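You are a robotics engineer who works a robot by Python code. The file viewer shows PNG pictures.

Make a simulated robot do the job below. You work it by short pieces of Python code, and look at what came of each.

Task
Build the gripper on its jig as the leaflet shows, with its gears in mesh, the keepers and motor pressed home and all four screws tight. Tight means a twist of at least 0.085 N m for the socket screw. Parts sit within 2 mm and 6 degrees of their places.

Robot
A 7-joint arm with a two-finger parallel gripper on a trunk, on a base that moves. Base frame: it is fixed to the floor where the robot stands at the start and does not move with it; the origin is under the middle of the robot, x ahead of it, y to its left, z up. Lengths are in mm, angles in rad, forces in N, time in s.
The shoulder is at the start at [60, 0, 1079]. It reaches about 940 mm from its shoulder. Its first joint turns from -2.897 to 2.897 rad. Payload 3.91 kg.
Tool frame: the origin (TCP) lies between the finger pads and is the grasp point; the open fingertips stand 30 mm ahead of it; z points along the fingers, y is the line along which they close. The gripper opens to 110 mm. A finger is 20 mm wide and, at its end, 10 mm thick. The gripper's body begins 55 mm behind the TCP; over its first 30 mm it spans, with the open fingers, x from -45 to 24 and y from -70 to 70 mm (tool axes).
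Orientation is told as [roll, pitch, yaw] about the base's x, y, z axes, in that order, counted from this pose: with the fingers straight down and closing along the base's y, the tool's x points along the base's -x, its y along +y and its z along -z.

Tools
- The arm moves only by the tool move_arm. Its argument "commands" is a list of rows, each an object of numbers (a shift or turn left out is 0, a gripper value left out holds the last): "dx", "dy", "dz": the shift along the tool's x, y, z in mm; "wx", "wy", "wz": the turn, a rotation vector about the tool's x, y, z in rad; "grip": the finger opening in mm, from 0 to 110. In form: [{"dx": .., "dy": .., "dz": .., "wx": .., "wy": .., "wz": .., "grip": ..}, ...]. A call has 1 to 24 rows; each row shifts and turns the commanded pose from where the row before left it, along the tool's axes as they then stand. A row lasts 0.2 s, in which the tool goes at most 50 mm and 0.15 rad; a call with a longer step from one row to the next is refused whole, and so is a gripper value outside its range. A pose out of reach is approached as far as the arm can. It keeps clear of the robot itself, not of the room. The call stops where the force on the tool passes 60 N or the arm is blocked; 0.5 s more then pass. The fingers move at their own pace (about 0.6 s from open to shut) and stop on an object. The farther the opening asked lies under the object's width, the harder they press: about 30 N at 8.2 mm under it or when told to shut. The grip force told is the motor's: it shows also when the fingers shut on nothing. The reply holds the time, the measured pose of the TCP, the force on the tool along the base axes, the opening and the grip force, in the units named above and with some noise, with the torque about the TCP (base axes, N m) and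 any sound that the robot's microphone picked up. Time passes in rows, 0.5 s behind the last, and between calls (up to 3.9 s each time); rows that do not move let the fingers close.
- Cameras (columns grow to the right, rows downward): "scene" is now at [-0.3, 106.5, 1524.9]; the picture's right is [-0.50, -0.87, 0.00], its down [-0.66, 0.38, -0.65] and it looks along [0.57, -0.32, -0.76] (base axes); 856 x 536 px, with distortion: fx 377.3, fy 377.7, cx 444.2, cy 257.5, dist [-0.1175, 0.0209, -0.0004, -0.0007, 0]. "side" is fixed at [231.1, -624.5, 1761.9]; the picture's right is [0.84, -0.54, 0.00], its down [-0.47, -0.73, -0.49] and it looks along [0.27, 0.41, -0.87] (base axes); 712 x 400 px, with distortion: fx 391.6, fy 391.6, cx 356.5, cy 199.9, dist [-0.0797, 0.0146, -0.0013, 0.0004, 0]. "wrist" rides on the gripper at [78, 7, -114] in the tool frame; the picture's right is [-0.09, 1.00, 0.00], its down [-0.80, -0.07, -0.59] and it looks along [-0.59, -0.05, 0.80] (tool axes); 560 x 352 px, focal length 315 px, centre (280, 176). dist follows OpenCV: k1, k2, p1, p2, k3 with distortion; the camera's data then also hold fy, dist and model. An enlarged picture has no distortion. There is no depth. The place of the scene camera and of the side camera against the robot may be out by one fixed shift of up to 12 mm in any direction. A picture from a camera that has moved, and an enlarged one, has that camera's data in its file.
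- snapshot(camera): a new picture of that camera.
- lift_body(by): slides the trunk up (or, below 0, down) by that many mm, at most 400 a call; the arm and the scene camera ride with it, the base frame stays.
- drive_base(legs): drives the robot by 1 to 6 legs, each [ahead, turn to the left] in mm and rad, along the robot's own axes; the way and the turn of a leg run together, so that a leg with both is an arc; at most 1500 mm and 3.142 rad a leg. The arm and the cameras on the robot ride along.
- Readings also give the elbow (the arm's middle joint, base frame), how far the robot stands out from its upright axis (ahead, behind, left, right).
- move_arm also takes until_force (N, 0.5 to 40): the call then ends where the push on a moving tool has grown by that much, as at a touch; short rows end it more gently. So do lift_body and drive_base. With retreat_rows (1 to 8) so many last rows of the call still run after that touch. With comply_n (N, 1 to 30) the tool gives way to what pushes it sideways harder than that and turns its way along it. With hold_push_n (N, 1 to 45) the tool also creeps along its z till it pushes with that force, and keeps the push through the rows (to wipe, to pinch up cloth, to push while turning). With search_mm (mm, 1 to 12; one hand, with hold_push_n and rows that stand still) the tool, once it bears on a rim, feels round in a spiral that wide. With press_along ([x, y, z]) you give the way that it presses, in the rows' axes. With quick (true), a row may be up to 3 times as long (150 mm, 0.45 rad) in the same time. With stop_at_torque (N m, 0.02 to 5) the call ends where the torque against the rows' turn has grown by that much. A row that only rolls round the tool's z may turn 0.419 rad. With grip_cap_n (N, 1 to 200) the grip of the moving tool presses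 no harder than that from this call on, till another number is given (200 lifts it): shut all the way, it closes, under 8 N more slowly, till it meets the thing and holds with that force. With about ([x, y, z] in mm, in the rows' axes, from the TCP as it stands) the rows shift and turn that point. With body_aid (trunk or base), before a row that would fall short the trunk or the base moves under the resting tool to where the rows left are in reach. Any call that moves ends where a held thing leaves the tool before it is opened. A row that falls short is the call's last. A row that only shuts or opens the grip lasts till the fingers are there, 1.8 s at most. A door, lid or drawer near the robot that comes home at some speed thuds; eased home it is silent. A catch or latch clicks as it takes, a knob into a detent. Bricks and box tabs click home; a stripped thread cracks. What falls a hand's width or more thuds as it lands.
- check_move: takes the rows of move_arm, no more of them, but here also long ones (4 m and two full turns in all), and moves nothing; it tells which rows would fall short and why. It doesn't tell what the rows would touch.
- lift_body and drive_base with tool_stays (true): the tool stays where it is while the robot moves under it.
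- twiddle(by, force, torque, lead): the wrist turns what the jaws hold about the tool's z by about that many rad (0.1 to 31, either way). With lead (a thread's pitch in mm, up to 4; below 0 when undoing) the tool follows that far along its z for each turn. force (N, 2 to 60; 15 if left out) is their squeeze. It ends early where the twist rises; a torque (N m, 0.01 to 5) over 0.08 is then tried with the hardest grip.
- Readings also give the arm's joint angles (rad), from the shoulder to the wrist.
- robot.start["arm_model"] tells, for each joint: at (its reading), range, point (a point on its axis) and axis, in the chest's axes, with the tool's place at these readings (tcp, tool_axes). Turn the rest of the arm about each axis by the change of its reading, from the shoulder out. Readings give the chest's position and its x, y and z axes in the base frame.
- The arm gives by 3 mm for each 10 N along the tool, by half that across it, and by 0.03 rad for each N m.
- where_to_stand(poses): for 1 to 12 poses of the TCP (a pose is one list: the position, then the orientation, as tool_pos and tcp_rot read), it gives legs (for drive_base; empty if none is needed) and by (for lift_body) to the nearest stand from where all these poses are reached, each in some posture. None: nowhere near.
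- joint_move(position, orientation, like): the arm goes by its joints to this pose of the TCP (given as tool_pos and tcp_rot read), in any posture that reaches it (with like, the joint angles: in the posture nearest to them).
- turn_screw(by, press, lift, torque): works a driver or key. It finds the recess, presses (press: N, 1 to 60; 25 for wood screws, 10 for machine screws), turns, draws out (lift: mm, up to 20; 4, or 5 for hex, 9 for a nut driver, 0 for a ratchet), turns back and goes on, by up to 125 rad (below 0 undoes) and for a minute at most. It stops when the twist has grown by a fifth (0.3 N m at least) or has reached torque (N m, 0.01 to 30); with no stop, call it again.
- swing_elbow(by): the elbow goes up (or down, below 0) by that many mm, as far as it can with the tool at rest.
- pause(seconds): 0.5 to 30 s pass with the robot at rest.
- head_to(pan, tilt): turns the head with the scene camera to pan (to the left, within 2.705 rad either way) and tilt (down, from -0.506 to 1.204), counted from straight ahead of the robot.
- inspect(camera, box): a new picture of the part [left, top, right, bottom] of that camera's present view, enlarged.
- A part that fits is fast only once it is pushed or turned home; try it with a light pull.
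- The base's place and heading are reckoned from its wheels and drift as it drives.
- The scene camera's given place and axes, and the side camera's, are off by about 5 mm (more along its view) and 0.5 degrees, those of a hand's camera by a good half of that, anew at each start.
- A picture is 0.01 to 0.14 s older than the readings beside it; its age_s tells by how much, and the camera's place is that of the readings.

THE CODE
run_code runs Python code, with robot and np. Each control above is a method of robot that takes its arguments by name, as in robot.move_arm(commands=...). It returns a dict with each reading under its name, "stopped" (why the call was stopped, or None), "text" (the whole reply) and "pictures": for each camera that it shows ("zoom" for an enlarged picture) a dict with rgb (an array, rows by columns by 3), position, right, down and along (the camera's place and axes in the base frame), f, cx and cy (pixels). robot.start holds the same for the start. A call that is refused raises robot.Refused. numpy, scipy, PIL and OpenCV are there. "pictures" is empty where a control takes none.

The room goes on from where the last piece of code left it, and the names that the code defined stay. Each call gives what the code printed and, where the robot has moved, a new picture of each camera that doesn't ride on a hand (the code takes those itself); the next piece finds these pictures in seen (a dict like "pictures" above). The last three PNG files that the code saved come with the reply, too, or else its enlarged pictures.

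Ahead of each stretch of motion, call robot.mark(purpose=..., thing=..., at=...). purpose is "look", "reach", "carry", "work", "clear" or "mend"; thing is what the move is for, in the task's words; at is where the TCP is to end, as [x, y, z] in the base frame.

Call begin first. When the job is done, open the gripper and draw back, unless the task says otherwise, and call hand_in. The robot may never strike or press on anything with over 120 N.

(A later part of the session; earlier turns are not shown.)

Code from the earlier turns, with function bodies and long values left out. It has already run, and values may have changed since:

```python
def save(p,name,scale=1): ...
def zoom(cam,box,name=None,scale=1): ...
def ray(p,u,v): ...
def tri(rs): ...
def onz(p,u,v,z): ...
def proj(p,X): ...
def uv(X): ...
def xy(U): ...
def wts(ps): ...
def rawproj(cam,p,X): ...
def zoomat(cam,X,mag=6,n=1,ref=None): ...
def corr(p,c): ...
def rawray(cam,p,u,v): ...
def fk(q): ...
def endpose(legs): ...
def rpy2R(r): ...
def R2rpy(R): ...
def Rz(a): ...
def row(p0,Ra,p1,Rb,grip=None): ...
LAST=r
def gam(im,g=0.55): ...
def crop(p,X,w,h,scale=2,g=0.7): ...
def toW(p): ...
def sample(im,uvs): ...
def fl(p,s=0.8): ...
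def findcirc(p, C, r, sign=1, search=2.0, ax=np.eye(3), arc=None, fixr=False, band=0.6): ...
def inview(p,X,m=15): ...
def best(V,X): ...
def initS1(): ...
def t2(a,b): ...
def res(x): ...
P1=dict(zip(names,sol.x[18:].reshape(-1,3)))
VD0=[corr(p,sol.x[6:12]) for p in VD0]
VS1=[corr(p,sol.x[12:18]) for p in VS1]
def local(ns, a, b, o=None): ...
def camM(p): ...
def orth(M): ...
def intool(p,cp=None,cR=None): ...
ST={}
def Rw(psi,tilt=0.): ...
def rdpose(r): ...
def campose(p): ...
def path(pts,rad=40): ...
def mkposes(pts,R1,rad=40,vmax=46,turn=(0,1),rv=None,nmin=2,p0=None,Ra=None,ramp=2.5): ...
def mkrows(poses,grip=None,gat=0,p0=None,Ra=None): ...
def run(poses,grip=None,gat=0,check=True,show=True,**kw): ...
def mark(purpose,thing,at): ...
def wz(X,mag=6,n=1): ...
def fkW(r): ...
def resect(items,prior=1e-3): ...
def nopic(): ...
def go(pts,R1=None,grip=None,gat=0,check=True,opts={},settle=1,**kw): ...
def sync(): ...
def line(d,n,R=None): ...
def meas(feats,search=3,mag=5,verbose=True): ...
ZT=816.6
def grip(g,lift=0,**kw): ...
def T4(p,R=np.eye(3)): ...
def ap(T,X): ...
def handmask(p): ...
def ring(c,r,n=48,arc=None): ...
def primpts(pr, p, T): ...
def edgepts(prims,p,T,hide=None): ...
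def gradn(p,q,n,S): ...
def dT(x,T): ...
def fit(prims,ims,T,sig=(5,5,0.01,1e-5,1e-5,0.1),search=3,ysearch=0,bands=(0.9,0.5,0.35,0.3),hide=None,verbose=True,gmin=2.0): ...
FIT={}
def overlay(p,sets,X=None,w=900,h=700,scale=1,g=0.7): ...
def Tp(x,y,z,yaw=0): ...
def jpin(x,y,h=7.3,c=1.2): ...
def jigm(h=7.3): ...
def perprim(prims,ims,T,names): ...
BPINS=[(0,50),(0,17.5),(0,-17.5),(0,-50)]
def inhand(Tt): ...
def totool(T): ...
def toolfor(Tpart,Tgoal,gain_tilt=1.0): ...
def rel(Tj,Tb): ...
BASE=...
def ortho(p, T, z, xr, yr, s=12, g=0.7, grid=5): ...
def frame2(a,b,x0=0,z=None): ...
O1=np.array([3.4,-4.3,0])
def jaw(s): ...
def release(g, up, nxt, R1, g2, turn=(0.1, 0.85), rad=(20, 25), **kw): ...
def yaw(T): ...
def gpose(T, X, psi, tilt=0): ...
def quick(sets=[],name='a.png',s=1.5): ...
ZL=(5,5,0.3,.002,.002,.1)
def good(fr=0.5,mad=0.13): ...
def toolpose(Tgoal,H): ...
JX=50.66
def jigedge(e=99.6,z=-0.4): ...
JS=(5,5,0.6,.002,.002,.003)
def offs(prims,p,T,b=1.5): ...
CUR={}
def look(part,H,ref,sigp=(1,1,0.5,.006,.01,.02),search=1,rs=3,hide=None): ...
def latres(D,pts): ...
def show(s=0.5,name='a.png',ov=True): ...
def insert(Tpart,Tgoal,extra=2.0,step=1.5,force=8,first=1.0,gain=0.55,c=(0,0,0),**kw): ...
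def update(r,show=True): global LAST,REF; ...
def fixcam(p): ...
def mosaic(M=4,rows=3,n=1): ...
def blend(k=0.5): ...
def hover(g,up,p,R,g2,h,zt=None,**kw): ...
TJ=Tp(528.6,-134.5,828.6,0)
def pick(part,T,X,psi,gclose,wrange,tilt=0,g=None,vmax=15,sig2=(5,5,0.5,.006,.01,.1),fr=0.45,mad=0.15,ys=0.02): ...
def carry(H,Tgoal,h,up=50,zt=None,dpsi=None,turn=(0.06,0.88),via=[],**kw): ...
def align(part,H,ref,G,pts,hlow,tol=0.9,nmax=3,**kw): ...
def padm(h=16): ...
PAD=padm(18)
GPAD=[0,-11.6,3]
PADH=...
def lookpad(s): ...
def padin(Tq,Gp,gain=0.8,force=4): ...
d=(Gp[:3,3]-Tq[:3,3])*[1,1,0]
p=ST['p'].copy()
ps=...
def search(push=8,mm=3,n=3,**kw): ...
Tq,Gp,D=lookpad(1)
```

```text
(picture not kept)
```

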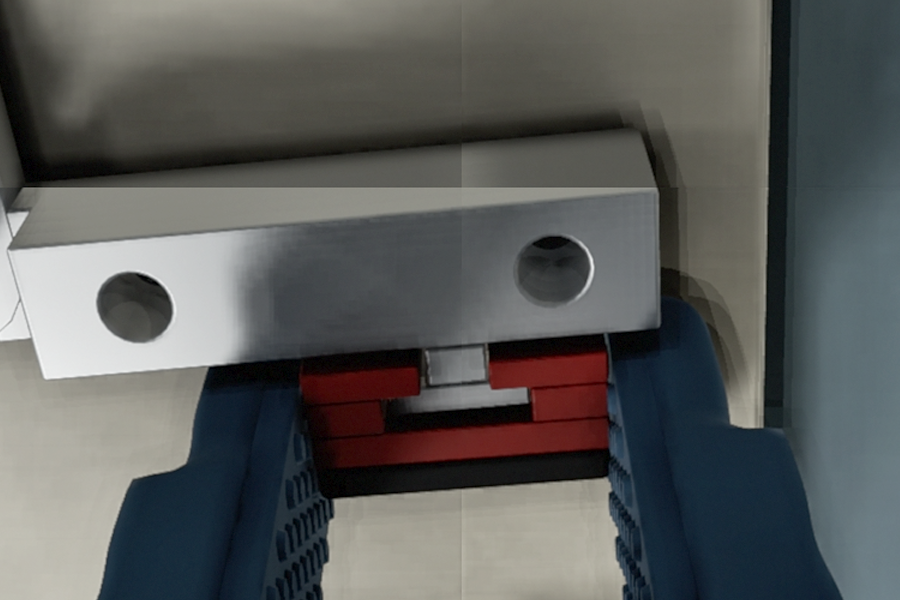

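```python
TPl=T4(O1)@Tp(657.0,332.9,816.2,0.709)
p,R=gpose(TPl,GPAD,yaw(TPl)-np.pi/2)
mark('reach','second pad',p)
r=hover(38,45,p,R,44,24)
mh=mosaic();TPl=fit(PAD,mh,TPl,sig=ZL,search=5,ysearch=0.05,gmin=4);quick([(PAD,TPl)])
```

```text
t76.1 p=[668.9 320.1 879.7] rpy=[0.005, -0.002, -0.862] F=[ 0.1 -0.2  0.2] T=[-0.01 -0.01  0.01] open 44.6 gf 0 | err [ 1.5 -0.3  3.2] [ 2. -5.  0.]
  fit [660.33 327.39 816.35] rpy [-0.0007, -0.0002, 0.7077] n 146/153 mad 0.042 sd [0.07 0.09 0.21 1.98 1.98 2.8 ]
at 76 s; pictures: scene, side, n.png, a.png
```

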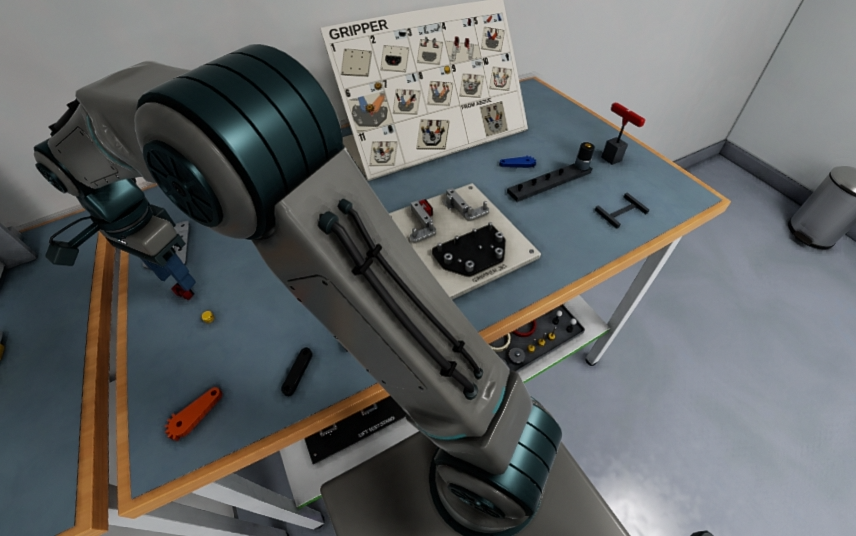

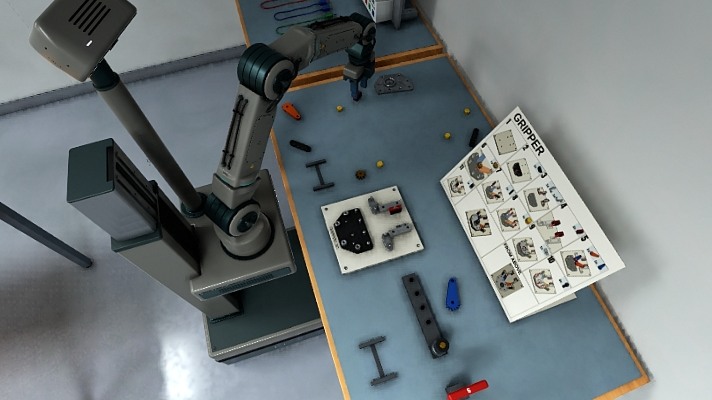

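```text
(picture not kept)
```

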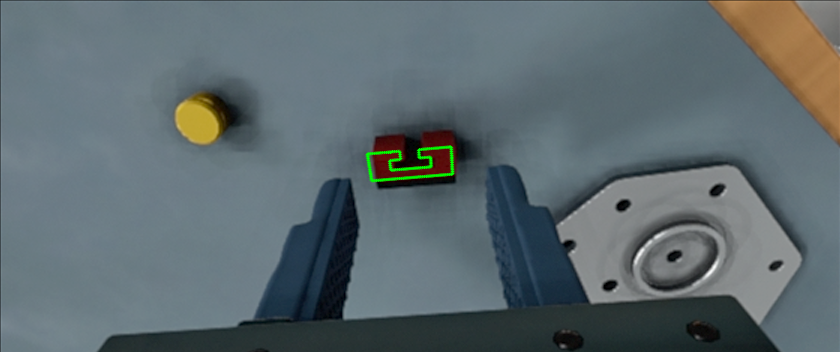

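```python
H=pick(PAD,TPl,GPAD,yaw(TPl)-np.pi/2,18,(27,32),g=38,sig2=(5,5,1,.003,.003,.1));print(H[:3,3])
GR=Tp(JX-0.5,-38,0)@Tp(51.5,7.4,2,np.pi)
mark('carry','second pad',toolpose(TJ@GR,H)[0])
r=carry(H,TJ@GR,21,up=60)
Tq,Gp,D=lookpad(-1);H=totool(Tq)
PO=Tp(-0.1,-0.45,0)
if np.linalg.norm(D[:2,3]-PO[:2,3])>0.7:
    p,R=toolfor(Tq,Gp@PO@Tp(0,0,16.5));blend(0.7)
    r=go([p],R,vmax=4,check=False)
    Tq,Gp,D=lookpad(-1)
save(overlay(CUR['m'],[(PADH,Tq),(jaw(-1),CUR['Tj'])],Tq[:3,3]+[0,-3,10],900,600,1.2),'a.png')
```

```text
t77.4 p=[666.8 320.1 851. ] rpy=[0.005, -0.001, -0.861] F=[ 0.8  0.5 -0.6] T=[ 0.01 -0.01 -0.03] open 37.4 gf 0 | err [-0.5  0.9 -1.6] [ 2. -5.  2.]
  grasp point off by [ 0.25  0.71 -1.66]
t78.0 p=[666.8 319.5 851.3] rpy=[-0.003, 0.001, -0.862] F=[ 0.  -0.1 -0.4] T=[ 0.01 -0.02  0.01] open 29.7 gf 30 | err [-0.6  0.3 -1.4] [-2.  3.  2.]
  fit [659.32 327.57 817.67] rpy [-0.0013, -0.0002, 0.7132] n 105/107 mad 0.034 sd [0.19 0.26 0.52 2.95 2.96 3.73]
[10.93 -0.29 33.59]
t82.9 p=[ 629.2 -156.9  882.7] rpy=[0.0, 0.007, 1.562] F=[-0.8 -0.1 -0.2] T=[0.02 0.01 0.02] open 29.7 gf 30 | err [-0.7 -2.8 -2.4] [-4.  4. -5.]
  rel [-0.01  2.52 17.24] rot mrad [-0.18 -2.32 -7.02]
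   slip [-0.57  0.14  0.67] jaw [ 577.76 -172.35  829.29]
t83.8 p=[ 629.8 -153.   881.8] rpy=[0.001, 0.007, 1.572] F=[ 0.1  0.2 -0.5] T=[ 0.01 -0.01  0.02] open 29.7 gf 30 | err [ 0.7  1.  -0.2] [-0.  3.  3.]
  rel [-0.28 -1.58 16.03] rot mrad [-1.7  -2.12  0.82]
   slip [-0.12 -0.02  0.21] jaw [ 578.24 -172.44  829.39]
at 84 s; pictures: scene, side, n.png, a.png
```

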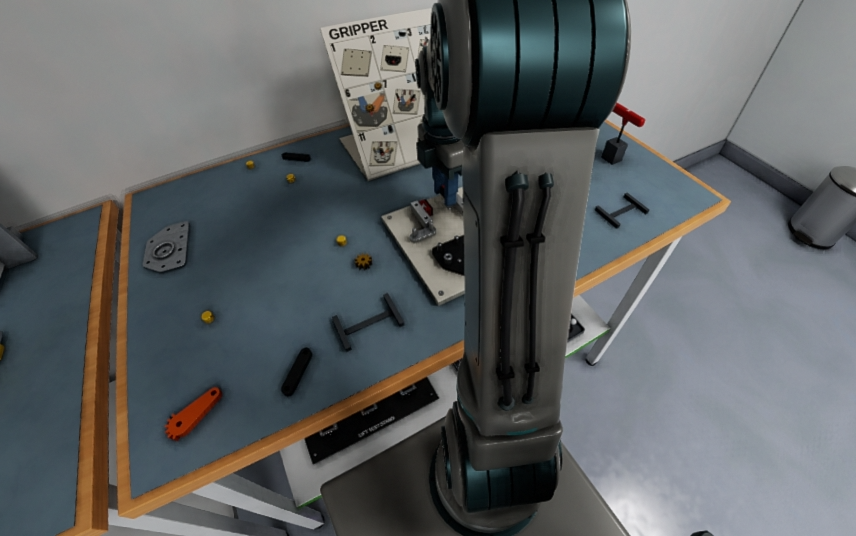

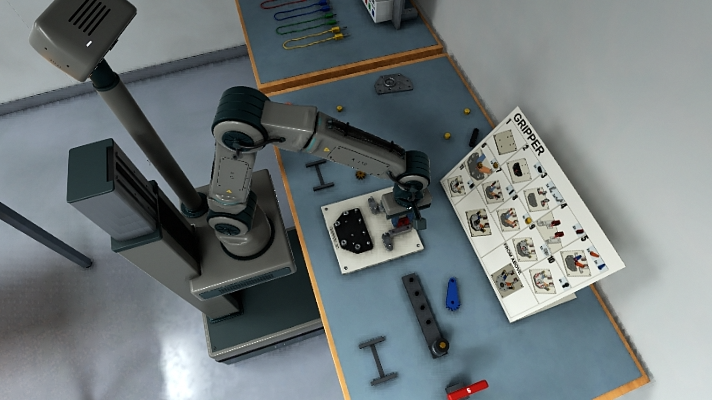

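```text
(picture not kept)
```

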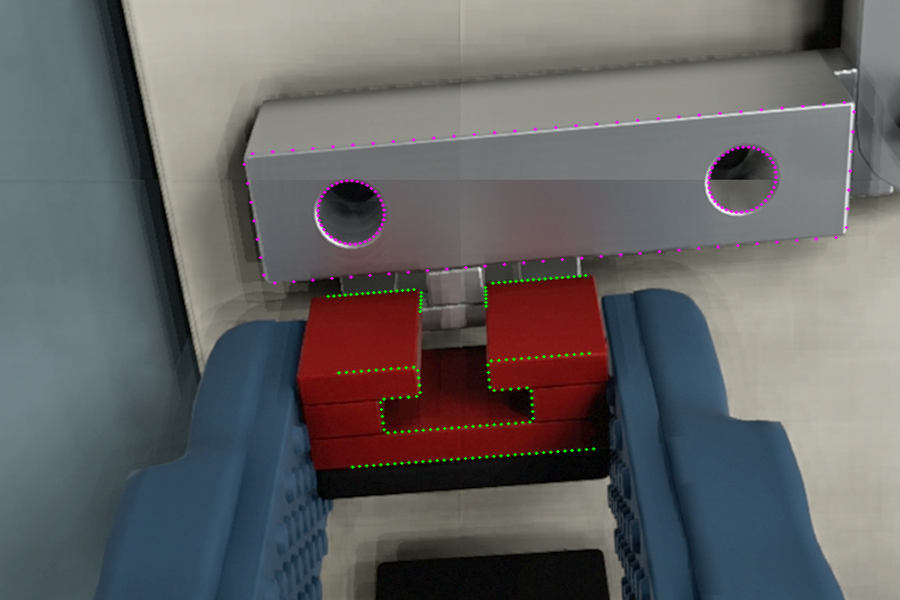

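```python
r=search(8,3.5)
Tq,Gp,D=lookpad(-1)
save(overlay(CUR['m'],[],Tq[:3,3]+[0,-3,10],900,500,1.2),'a.png')
```

```text
t87.7 p=[ 629.4 -152.8  864.2] rpy=[0.002, 0.006, 1.571] F=[-0.5  0.1  0. ] T=[ 0.03 -0.    0.02] open 29.7 gf 30 | err [  0.2   1.2 -17.7] [1. 4. 2.]
   >> ['the tool went since the first touch: [-0.3, -0.3, -15.8]', 'stopped in row 3: it sank and bears again, or is held from two sides; the commanded pose is now the measured one']
  rel [-0.08 -0.47  0.07] rot mrad [-0.26 -3.93  1.8 ]
   slip [ 0.19 -0.02 -0.27] jaw [ 577.89 -171.33  828.26]
at 88 s; pictures: scene, side, n.png, a.png
```

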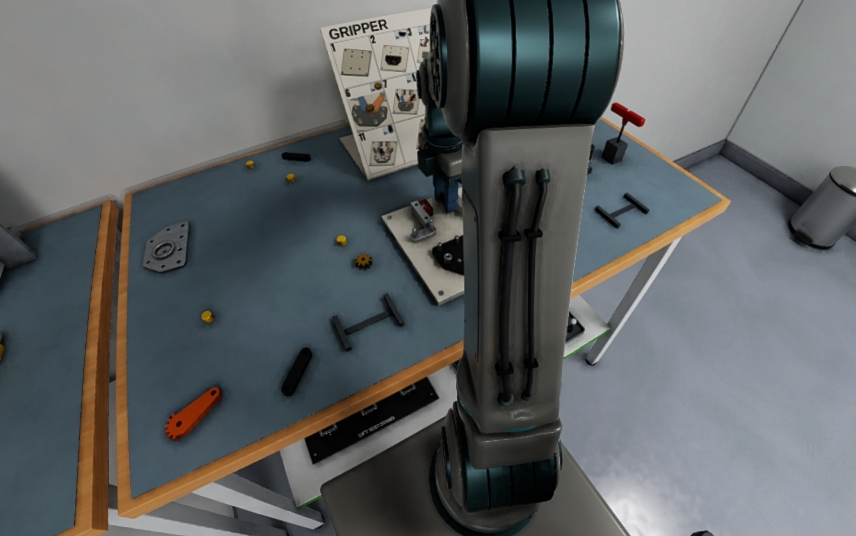

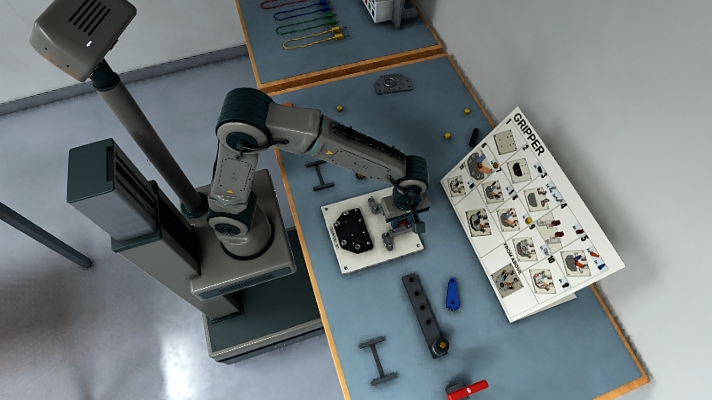

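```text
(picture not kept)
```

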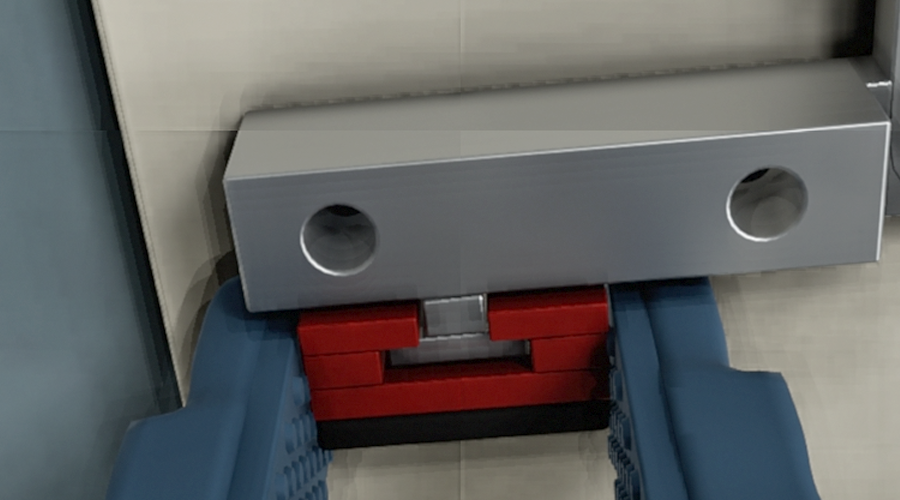

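```python
TO1=frame2(P1['o1'],P1['o2'],0,ZT);TBl1=frame2(P1['b1'],P1['b2'],0,ZT)
a=ortho(VS1[7],TO1,10,(-24,66),(-24,24),7.7);b=ortho(VD0[12],TBl1,10,(-24,66),(-24,24),7.7)
Tb1=Tp(715.61,147.12,ZT,-1.943);TC1=Tp(791.72,325.76,ZT,-1.6992)
c=ortho(VD0[1],Tb1,8,(-74,16),(-64,6),7.7);d=ortho(VS1[0],TC1,5,(-74,16),(-64,6),7.7)
save(np.vstack([np.hstack([a,b]),np.hstack([c,d])]),'a.png')
def polar(p,T,z,rr,col):
    an=np.radians(np.arange(0,360,0.5));v=sample(fl(p,0.6),proj(p,ap(T,np.c_[rr*np.cos(an),rr*np.sin(an),an*0+z])));return an,col(v)
```

```text
at 88 s; pictures: a.png
```

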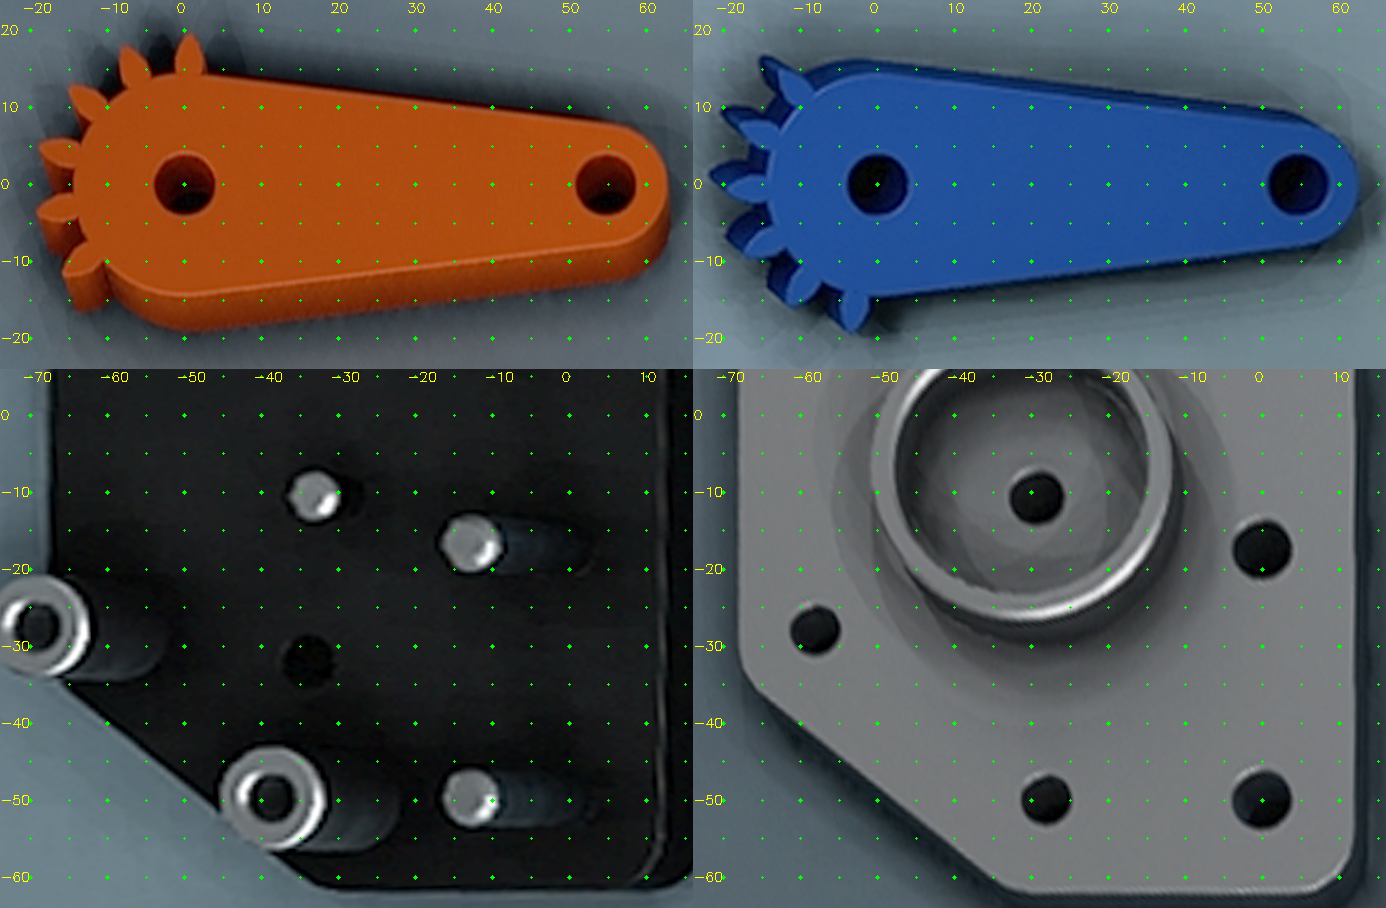

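```python
CRANK=[('circ',(0,0,10),3.9,1),('circ',(54.65,0,10),3.9,1),('poly',[(8,-13.55,10),(54,-8.1,10)],2,0),('poly',[(54,8.1,10),(8,13.55,10)],2,0),('circ',(54.65,0,10),8,0,(-1.4,1.4))]
TBl=T4(O1)@TBl1;GC=[29,0,1.8]
p,R=gpose(TBl,GC,yaw(TBl))
mark('reach','blue crank',p)
r=hover(38,45,p,R,40,22)
mh=mosaic();TBl=fit(CRANK,mh,TBl,sig=ZL,search=5,ysearch=0.03);print(offs(CRANK,mh,TBl,0.8));quick([(CRANK,TBl)])
```

```text
t90.1 p=[ 688.7 -361.4  873.7] rpy=[-0.001, 0.0, 1.146] F=[-0.9  0.4 -0.5] T=[-0.01  0.02 -0.02] open 39.5 gf 0 | err [ 0.9 -0.7  0. ] [-1. -1. -0.]
  fit [ 675.48 -384.87  816.58] rpy [-0.0001, 0.0016, 1.1465] n 166/166 mad 0.051 sd [0.05 0.08 0.18 1.7  1.93 0.97]
[(0.05, 40, 44), (0.03, 40, 35), (0.08, 23, 47), (0.03, 23, 28), (-0.11, 40, 26)]
at 90 s; pictures: scene, side, n.png, a.png
```

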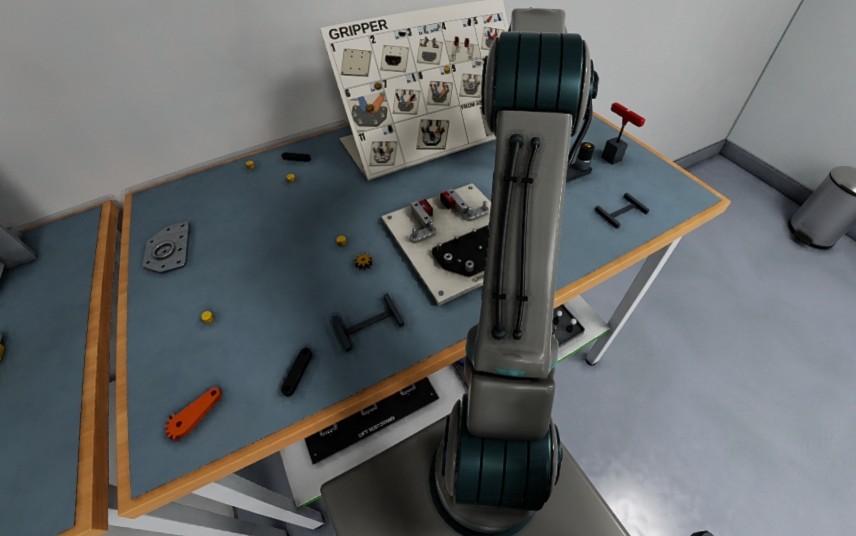

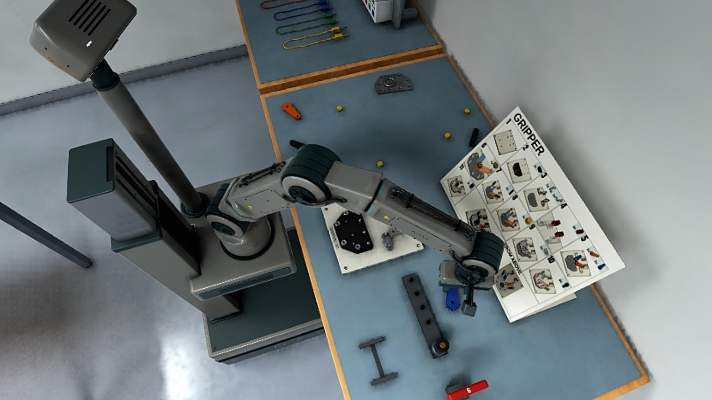

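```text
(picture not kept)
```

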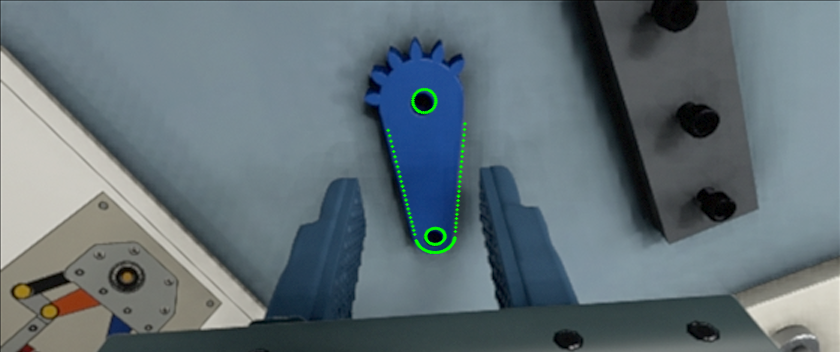

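```python
GC=[31,0,2.2]
H=pick(CRANK,TBl,GC,yaw(TBl),10,(19,27),g=34,sig2=(5,5,0.5,.01,.01,.1),ys=0.06);print(H)
AL=np.arctan2(20.5,JX)
G=Tp(-0.1,17.5,8,AL);mark('carry','blue crank',toolpose(TJ@G,H)[0])
r=carry(H,TJ@G,21,up=65)
mh=CUR['m']=mosaic();Tq=fit(CRANK,mh,inhand(H),sig=(1,1,0.5,.006,.01,.02),search=1)
def moved(prims,T):
    out=[]
    for pr in prims:
        if pr[0] in('poly','hull'): out.append((pr[0],ap(T,pr[1]))+tuple(pr[2:]))
        elif pr[0]=='circ' and len(pr)>4: out.append((pr[0],ap(T,pr[1]),pr[2],pr[3],(pr[4][0]+yaw(T),pr[4][1]+yaw(T))))
        else: out.append((pr[0],ap(T,pr[1]))+tuple(pr[2:]))
    return out
def pin7(x,y): return ('rev',(x,y,8),[(3.5,0),(3.5,14.3),(2.3,15.5)],0)
def pintop(x,y): return ('circ',(x,y,23.5),2.3,0)
BEDGE=[('poly',[(12,-55,7.8),(12,55,7.8)],2,1)]
JPIN7=[pin7(JX,y) for y in(70.5,38,-38,-70.5)];BPIN7=[pin7(*a) for a in BPINS]
Tj=fit(jigedge()+BEDGE+moved(jaw(1)[:2],Tp(JX,38,0))+moved(jaw(-1)[:2],Tp(JX,-38,0))+BPIN7+JPIN7,mh,TJ,sig=JS,search=4)
perprim(BPIN7+JPIN7,mh,Tj,['b50','b17','b-17','b-50','j70','j38','j-38','j-70']);print(offs(jigedge()+BEDGE,mh,Tj))
rel(Tj@G,Tq)
save(overlay(mh,[(CRANK,Tq),(jigedge()+BEDGE+BPIN7+JPIN7,Tj)],None,1400,660,0.625),'a.png')
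```

```text
t91.4 p=[ 686.7 -356.9  853.2] rpy=[-0.001, 0.0, 1.147] F=[-0.3 -0.3  0.4] T=[-0.02  0.    0.02] open 33.8 gf 0 | err [-1.2  0.4  1.1] [-0. -1.  0.]
  grasp point off by [ 0.01 -1.43  0.7 ]
t92.0 p=[ 687.  -357.1  853.1] rpy=[-0.001, 0.0, 1.147] F=[-0.8 -0.1 -0.5] T=[ 0.05 -0.02 -0.01] open 22.5 gf 30 | err [-0.9  0.2  1.1] [-0. -1.  1.]
  fit [ 674.83 -385.1   817.41] rpy [-0.0027, 0.0035, 1.1538] n 144/144 mad 0.053 sd [0.12 0.14 0.36 4.78 8.1  1.08]
[[-1.    0.01 -0.   30.53]
 [ 0.01  1.    0.   -0.38]
 [ 0.    0.   -1.   35.72]
 [ 0.    0.    0.    1.  ]]
t94.6 p=[ 558.2 -101.3  892.6] rpy=[-0.003, -0.003, 0.381] F=[-0.4  0.7 -0.8] T=[-0.   -0.02 -0.06] open 22.5 gf 30 | err [ 1.5  4.2 -0.9] [-4. -1.  4.]
  fit [ 530.08 -113.24  856.9 ] rpy [-0.0033, 0.0015, 0.3915] n 141/145 mad 0.078 sd [0.17 0.08 0.37 5.6  4.44 1.42]
  fit [ 528.22 -134.4   828.9 ] rpy [-0.0048, -0.0007, 0.0005] n 396/587 mad 0.107 sd [0.03 0.03 0.05 0.56 0.68 0.35]
    b50 [ 0.1  -0.01] 38;    b17 [-0.12  0.33] 5;    b-17 [ 0.49 -0.34] 41;    b-50 [ 0.11 -0.02] 41;    j70 none;    j38 [-0.21  0.06] 7;    j-38 [ 0.24 -0.38] 35;    j-70 [-0.11  0.69] 41;
[(0.3, 20, 97), (0.05, 26, 111), None, (0.07, 30, 122), (0.85, 55, 27)]
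  rel [ 3.16  2.51 20.1 ] rot mrad [1.4  0.37 6.43]
at 95 s; pictures: scene, side, n.png, a.png
```

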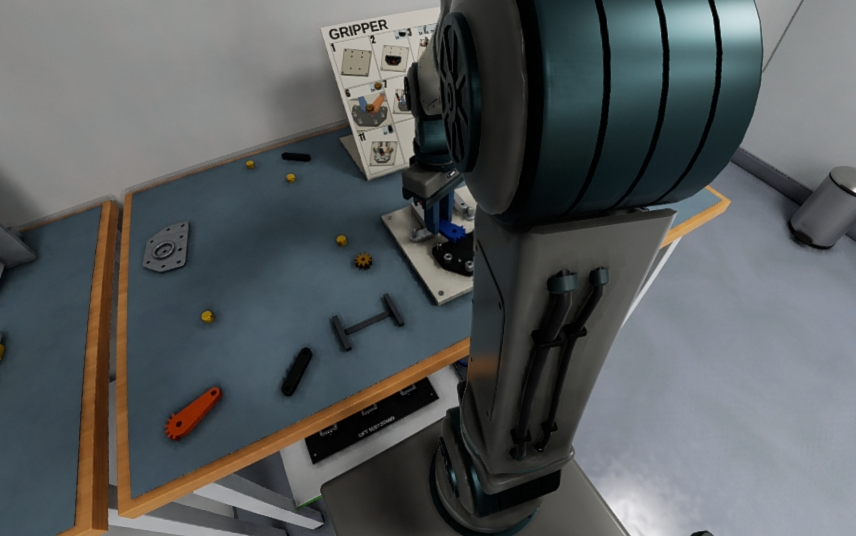

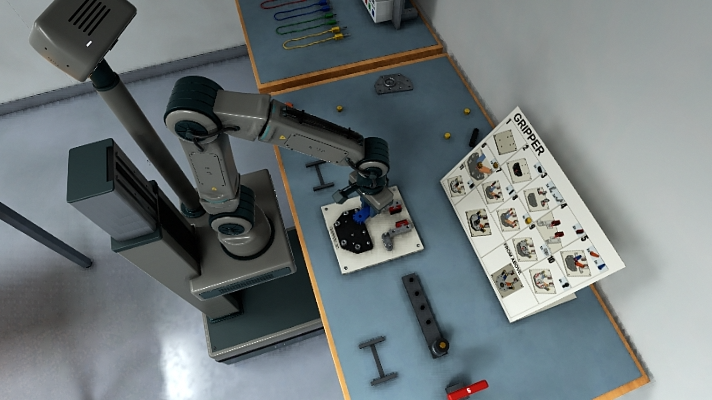

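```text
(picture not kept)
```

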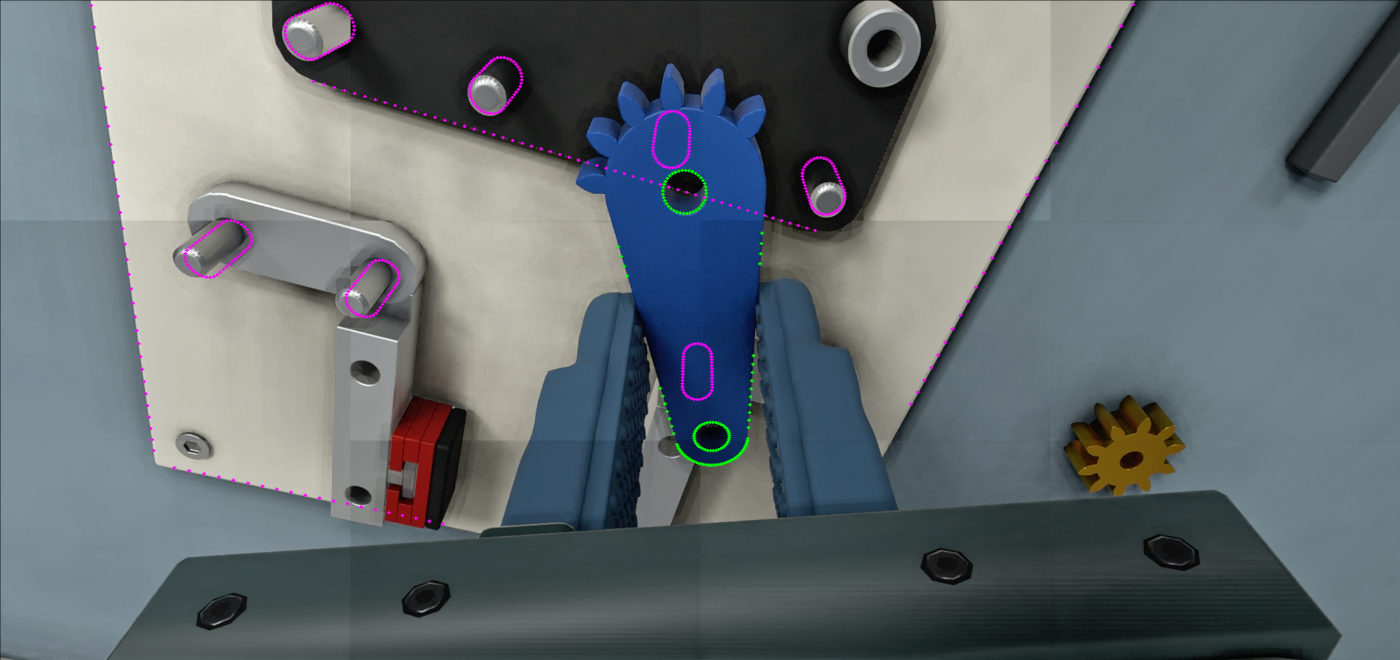

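```python
Tj=fit(jigedge(),mh,Tj,sig=(5,5,1.5,.004,.004,.004),search=0.6);print(offs(jigedge()+BEDGE,mh,Tj))
perprim(moved(jaw(-1)[:2],Tp(JX,-38,0))+BASE[:1],mh,Tj,['jr1','jr2','post'])
def pin7(x,y,h=15.5): return ('rev',(x,y,8),[(3.5,0),(3.5,h-1.2),(2.3,h)],0)
for nm,(x,y),hs in (('j-38',(JX-0.5,-38),(18,18.5,19,19.5,20)),('j-70',(JX-0.5,-70.5),(18,18.5,19,19.5,20)),('b-17',(0,-17.5),(15,15.5,16,16.5,17)),('b50',(0,50),(15,15.5,16,16.5,17))):
    o=[]
    for h in hs:
        U=fit([pin7(x,y,h)],mh,Tj,sig=(5,5,1e-3,1e-6,1e-6,1e-6),search=0.7,verbose=False);o.append((h,np.round((U[:3,3]-Tj[:3,3])[:2],2).tolist(),int((abs(FIT['e'])<0.12).sum())))
    print(nm,o)
```

```text
fit [ 528.22 -134.42  828.96] rpy [-0.0035, -0.0035, 0.0014] n 69/76 mad 0.008 sd [0.29 0.19 0.07 3.37 1.22 0.73]
[(-0.02, 20, 97), (0.0, 26, 110), None, (0.0, 30, 121), (0.7, 55, 27)]
    jr1 [-0.27  0.15] 40;    jr2 [-0.33  0.12] 40;    post [ 0.14 -0.04] 40;
j-38 [(18, [-0.05, -1.34], 36), (18.5, [-0.47, -1.16], 31), (19, [-0.79, -0.99], 30), (19.5, [-1.12, -0.83], 32), (20, [-1.47, -0.66], 30)]
j-70 [(18, [-0.35, -1.08], 34), (18.5, [-0.68, -0.79], 33), (19, [-0.98, -0.53], 31), (19.5, [-1.33, -0.22], 27), (20, [-0.05, -1.32], 32)]
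b-17 [(15, [0.68, -0.4], 29), (15.5, [0.51, -0.29], 31), (16, [0.36, -0.19], 37), (16.5, [0.24, -0.11], 34), (17, [0.07, -0.0], 34)]
b50 [(15, [0.75, 0.52], 31), (15.5, [0.58, 0.37], 33), (16, [0.43, 0.22], 40), (16.5, [0.32, 0.12], 39), (17, [0.14, -0.04], 38)]
at 95 s; pictures: none, as the robot has not moved
```

```python
for y in (-38,-70.5):
    o=[]
    for z in np.arange(25,30.1,1.0):
        X=ap(Tj,[JX-0.3,y+0.15,z]);c=findcirc(mh,X,2.3,0,0.5,band=0.4);o.append((z,np.round(c[0]-X,1)[:2].tolist(),round(c[1],2),round(c[2],2)))
    print(o)
save(np.hstack([overlay(mh,[([pin7(JX-0.3,y+0.15,19.5)],Tj)],ap(Tj,[JX,y,20]),500,450,3) for y in (-38,-70.5)]),'a.png')
```

```text
[(np.float64(25.0), [-0.7, 0.2], np.float64(2.27), np.float64(0.31)), (np.float64(26.0), [-0.2, -1.2], np.float64(2.63), np.float64(0.14)), (np.float64(27.0), [-0.8, -1.0], np.float64(2.62), np.float64(0.16)), (np.float64(28.0), [-1.4, -0.7], np.float64(2.45), np.float64(0.11)), (np.float64(29.0), [0.9, 0.5], np.float64(2.53), np.float64(0.29)), (np.float64(30.0), [0.7, -0.8], np.float64(2.12), np.float64(0.21))]
[(np.float64(25.0), [-0.1, -0.3], np.float64(2.67), np.float64(0.28)), (np.float64(26.0), [-0.4, -1.1], np.float64(2.54), np.float64(0.15)), (np.float64(27.0), [-1.0, -0.6], np.float64(2.53), np.float64(0.17)), (np.float64(28.0), [-1.5, 0.1], np.float64(2.39), np.float64(0.11)), (np.float64(29.0), [0.1, -0.2], np.float64(2.55), np.float64(0.19)), (np.float64(30.0), [0.8, -0.2], np.float64(1.92), np.float64(0.15))]
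at 95 s; pictures: a.png
```

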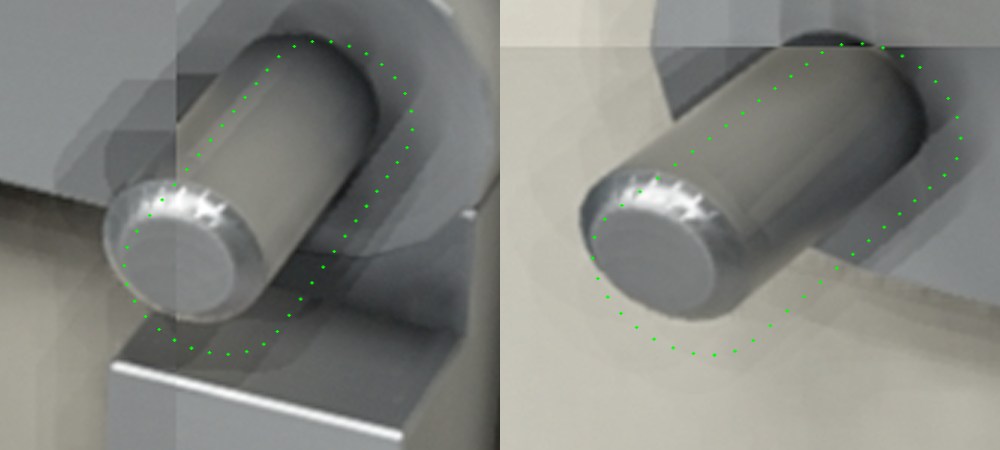

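```python
def pin7(x,y,h=17): return ('rev',(x,y,8),[(3.5,0),(3.5,h-1.2),(2.3,h)],0)
BPIN7=[pin7(x+0.1,y) for x,y in BPINS];PX,PY=50.15,39.2
JHL=moved(jaw(1)[:2],Tp(JX-0.3,37.7,0));JHR=moved(jaw(-1)[:2],Tp(JX-0.3,-37.87,0));POSTC=moved(BASE[:4],Tp(0.1,0,0))
JS=(5,5,1.0,.004,.004,.004)
G=Tp(0.05,17.45,8,0.4057);ref=jigedge()+JHR+POSTC+[BPIN7[0],BPIN7[2],BPIN7[3]];hp=[(0,0,0),(54.65,0,0)]
Tj=fit(ref,mh,Tj,sig=JS,search=0.5);rel(Tj@G,Tq)
p,R=toolfor(Tq,Tj@G@Tp(0,0,19.6));blend(0.5)
r=go([p],R,vmax=5,check=False)
Tq,Tj=look(CRANK,H,ref);D=rel(Tj@G,Tq);print(latres(D,hp))
```

```text
fit [ 528.26 -134.43  828.89] rpy [-0.0031, -0.0041, 0.0011] n 315/340 mad 0.031 sd [0.02 0.02 0.05 0.45 0.58 0.24]
  rel [ 3.19  2.6  20.06] rot mrad [  1.06   4.18 -15.34]
t95.3 p=[ 555.9 -104.6  892.4] rpy=[-0.003, -0.003, 0.389] F=[-0.1 -0.2 -0.3] T=[-0.01 -0.   -0.02] open 22.5 gf 30 | err [-0.   0.   0.2] [-1.  5. -8.]
  part 138/145 0.07 slip [ 0.07 -0.22 -0.03] | jig 308/340 0.03 [ 528.2  -134.59  829.07] [-3.84 -3.58  0.56]
  rel [-0.08  0.33 19.62] rot mrad [ 0.67  1.84 -5.79]
0.3386110714608195
at 95 s; pictures: scene, side, n.png
```

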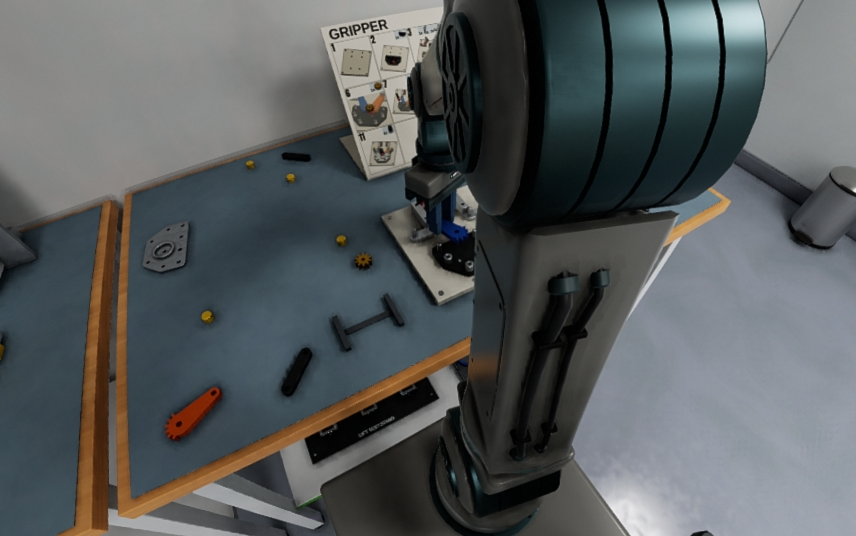

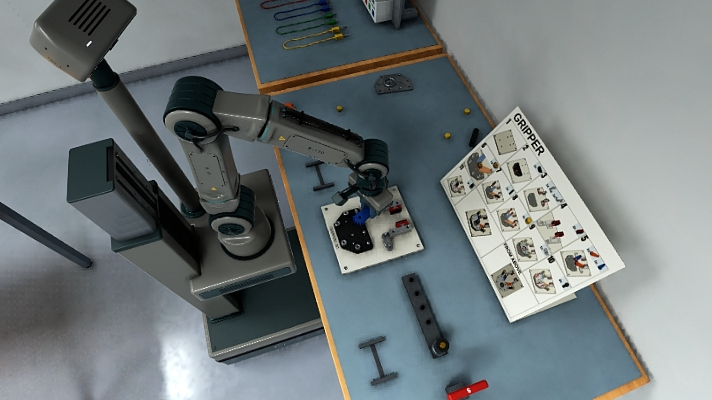

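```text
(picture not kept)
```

```python
r=insert(Tq,Tj@G,c=(27,0,0),extra=1.5,step=1.8,force=6)
Tq,Tj=look(CRANK,H,ref);D=rel(Tj@G,Tq);show(0.45,ov=False)
```

```text
t98.1 p=[ 555.5 -105.6  873. ] rpy=[-0.004, -0.002, 0.398] F=[2.7 1.8 4.2] T=[0.05 0.02 0.  ] open 22.5 gf 30 | err [-0.5 -0.9  1.6] [-1.  0.  7.]
   goal z 872.82 now 872.96
  part 109/145 0.08 slip [ 0.46 -0.13 -0.2 ] | jig 268/291 0.05 [ 528.03 -135.02  828.97] [ 3.13 -5.59  2.43]
  rel [-0.93 -0.22  0.36] rot mrad [-5.86  6.44 -0.42]
at 98 s; pictures: scene, side, n.png, a.png
```

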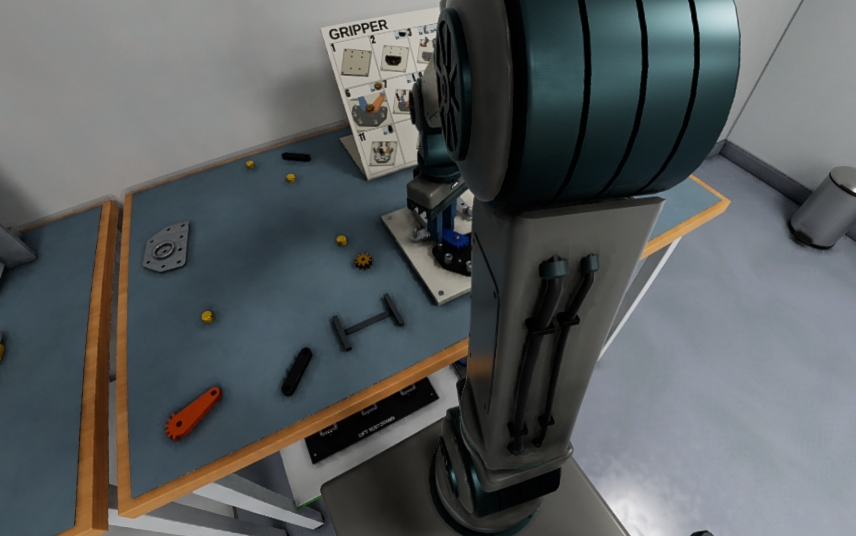

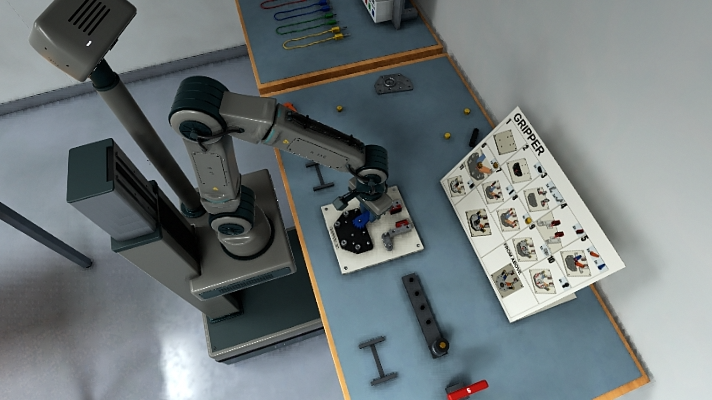

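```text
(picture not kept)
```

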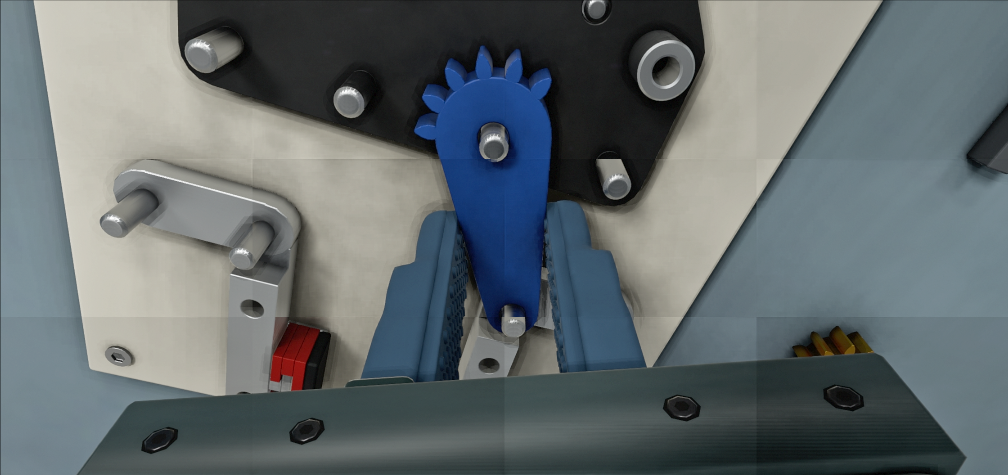

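```python
ST['cp']=ST['p']+[0.4,0.7,-1.5]
TO=T4(O1)@TO1;p,R=gpose(TO,GC,yaw(TO))
mark('reach','orange crank',p)
r=hover(32,45,p,R,40,22)
mh=mosaic();TO=fit(CRANK,mh,TO,sig=ZL,search=5,ysearch=0.03);quick([(CRANK,TO)])
```

```text
t102.6 p=[451.6 320.2 873.8] rpy=[0.003, 0.003, -1.153] F=[-0.4 -0.4 -0.1] T=[-0.02 -0.01  0.05] open 40.1 gf 0 | err [ 1.1 -1.3 -0.3] [ 4. -1. -2.]
  fit [436.95 347.77 816.97] rpy [-0.0001, 0.0002, -1.1516] n 166/166 mad 0.062 sd [0.05 0.08 0.18 1.72 1.94 1.07]
at 103 s; pictures: scene, side, n.png, a.png
```

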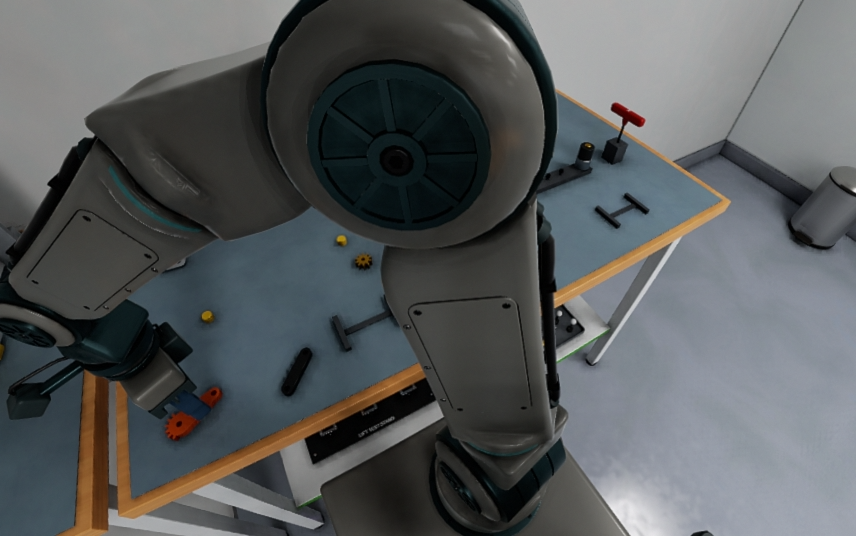

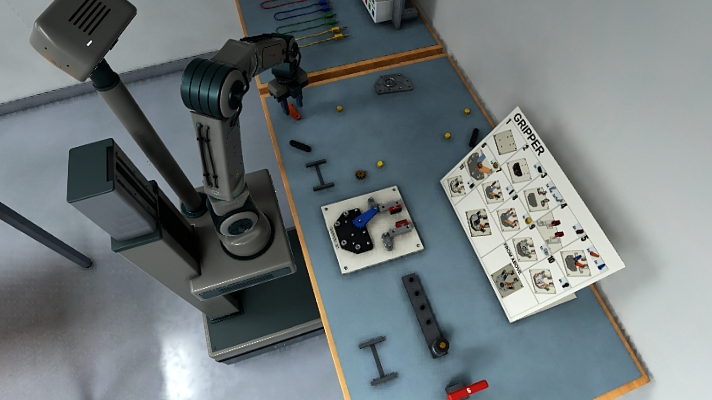

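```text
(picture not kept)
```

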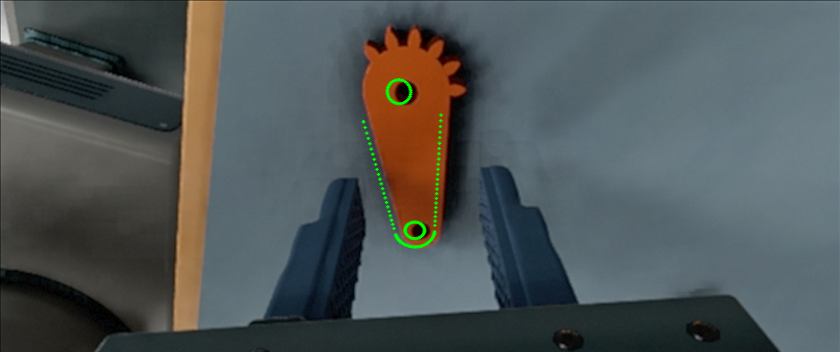

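```python
def quick(sets=[],name='a.png',s=1.5):
    p=fixcam(toW(REF));p['open']=LAST['opening'];save(overlay(p,sets,None,int(560*s),int(352*s),s)[:int(235*s)],name)
H=pick(CRANK,TO,GC,yaw(TO),10,(19,27),g=34,sig2=(5,5,0.5,.01,.01,.1),ys=0.06)
G=Tp(-0.15,-17.5,8,-0.4075);mark('carry','orange crank',toolpose(TJ@G,H)[0])
r=carry(H,TJ@G,23,up=65)
ref=jigedge()+JHL+POSTC+[BPIN7[0],BPIN7[3]]
Tq,Tj,e=align(CRANK,H,ref,G,hp,19.8,nmax=2,rs=4)
perprim(JHL+POSTC+[BPIN7[0],BPIN7[3]],CUR['m'],Tj,['jl1','jl2','p1','p2','p3','p4','b50','b-50']);show(0.45)
```

```text
t103.7 p=[448.3 318.9 853. ] rpy=[0.002, 0.003, -1.153] F=[ 0.2  0.1 -0.8] T=[-0.02  0.03  0.  ] open 33.4 gf 0 | err [-1.  -1.3  0.5] [ 4. -0. -1.]
  grasp point off by [0.71 1.22 0.43]
t104.3 p=[448.2 318.9 853. ] rpy=[0.003, 0.004, -1.153] F=[-0.3 -0.8 -0.2] T=[0.01 0.01 0.02] open 22.5 gf 30 | err [-1.1 -1.3  0.6] [ 4. -1. -1.]
  fit [435.16 347.63 817.65] rpy [0.0002, 0.0013, -1.1547] n 144/144 mad 0.059 sd [0.1  0.16 0.38 5.02 8.01 1.11]
t108.0 p=[ 558.  -165.7  895.6] rpy=[0.002, -0.001, -0.404] F=[ 1.2 -0.4  0.7] T=[ 0.01  0.04 -0.01] open 22.5 gf 30 | err [ 0.5 -1.5  0.5] [-2. -3.  1.]
  part 138/144 0.07 slip [ 0.04  0.01 -0.17] | jig 210/243 0.04 [ 527.74 -135.84  829.23] [-0.24 -2.99  1.85]
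  rel [ 1.39  0.36 22.96] rot mrad [0.01 1.22 0.59]
t108.7 p=[ 556.2 -165.3  893.4] rpy=[0.002, -0.0, -0.405] F=[ 0.3 -0.2 -0.5] T=[-0.02 -0.01  0.  ] open 22.5 gf 30 | err [-0.3  0.1  0.9] [ 0.  2. -0.]
  part 138/144 0.07 slip [ 0.05 -0.06 -0.12] | jig 210/242 0.04 [ 528.13 -135.74  829.29] [-0.5  -1.96  1.06]
  rel [-0.76 -0.35 20.67] rot mrad [0.1  0.18 1.62]
  rest 0.83
    jl1 [-0.01  0.05] 40;    jl2 [-0.1   0.71] 40;    p1 none;    p2 none;    p3 none;    p4 [ 0.   -0.01] 40;    b50 none;    b-50 [ 0.01 -0.07] 43;
at 109 s; pictures: scene, side, n.png, a.png
```

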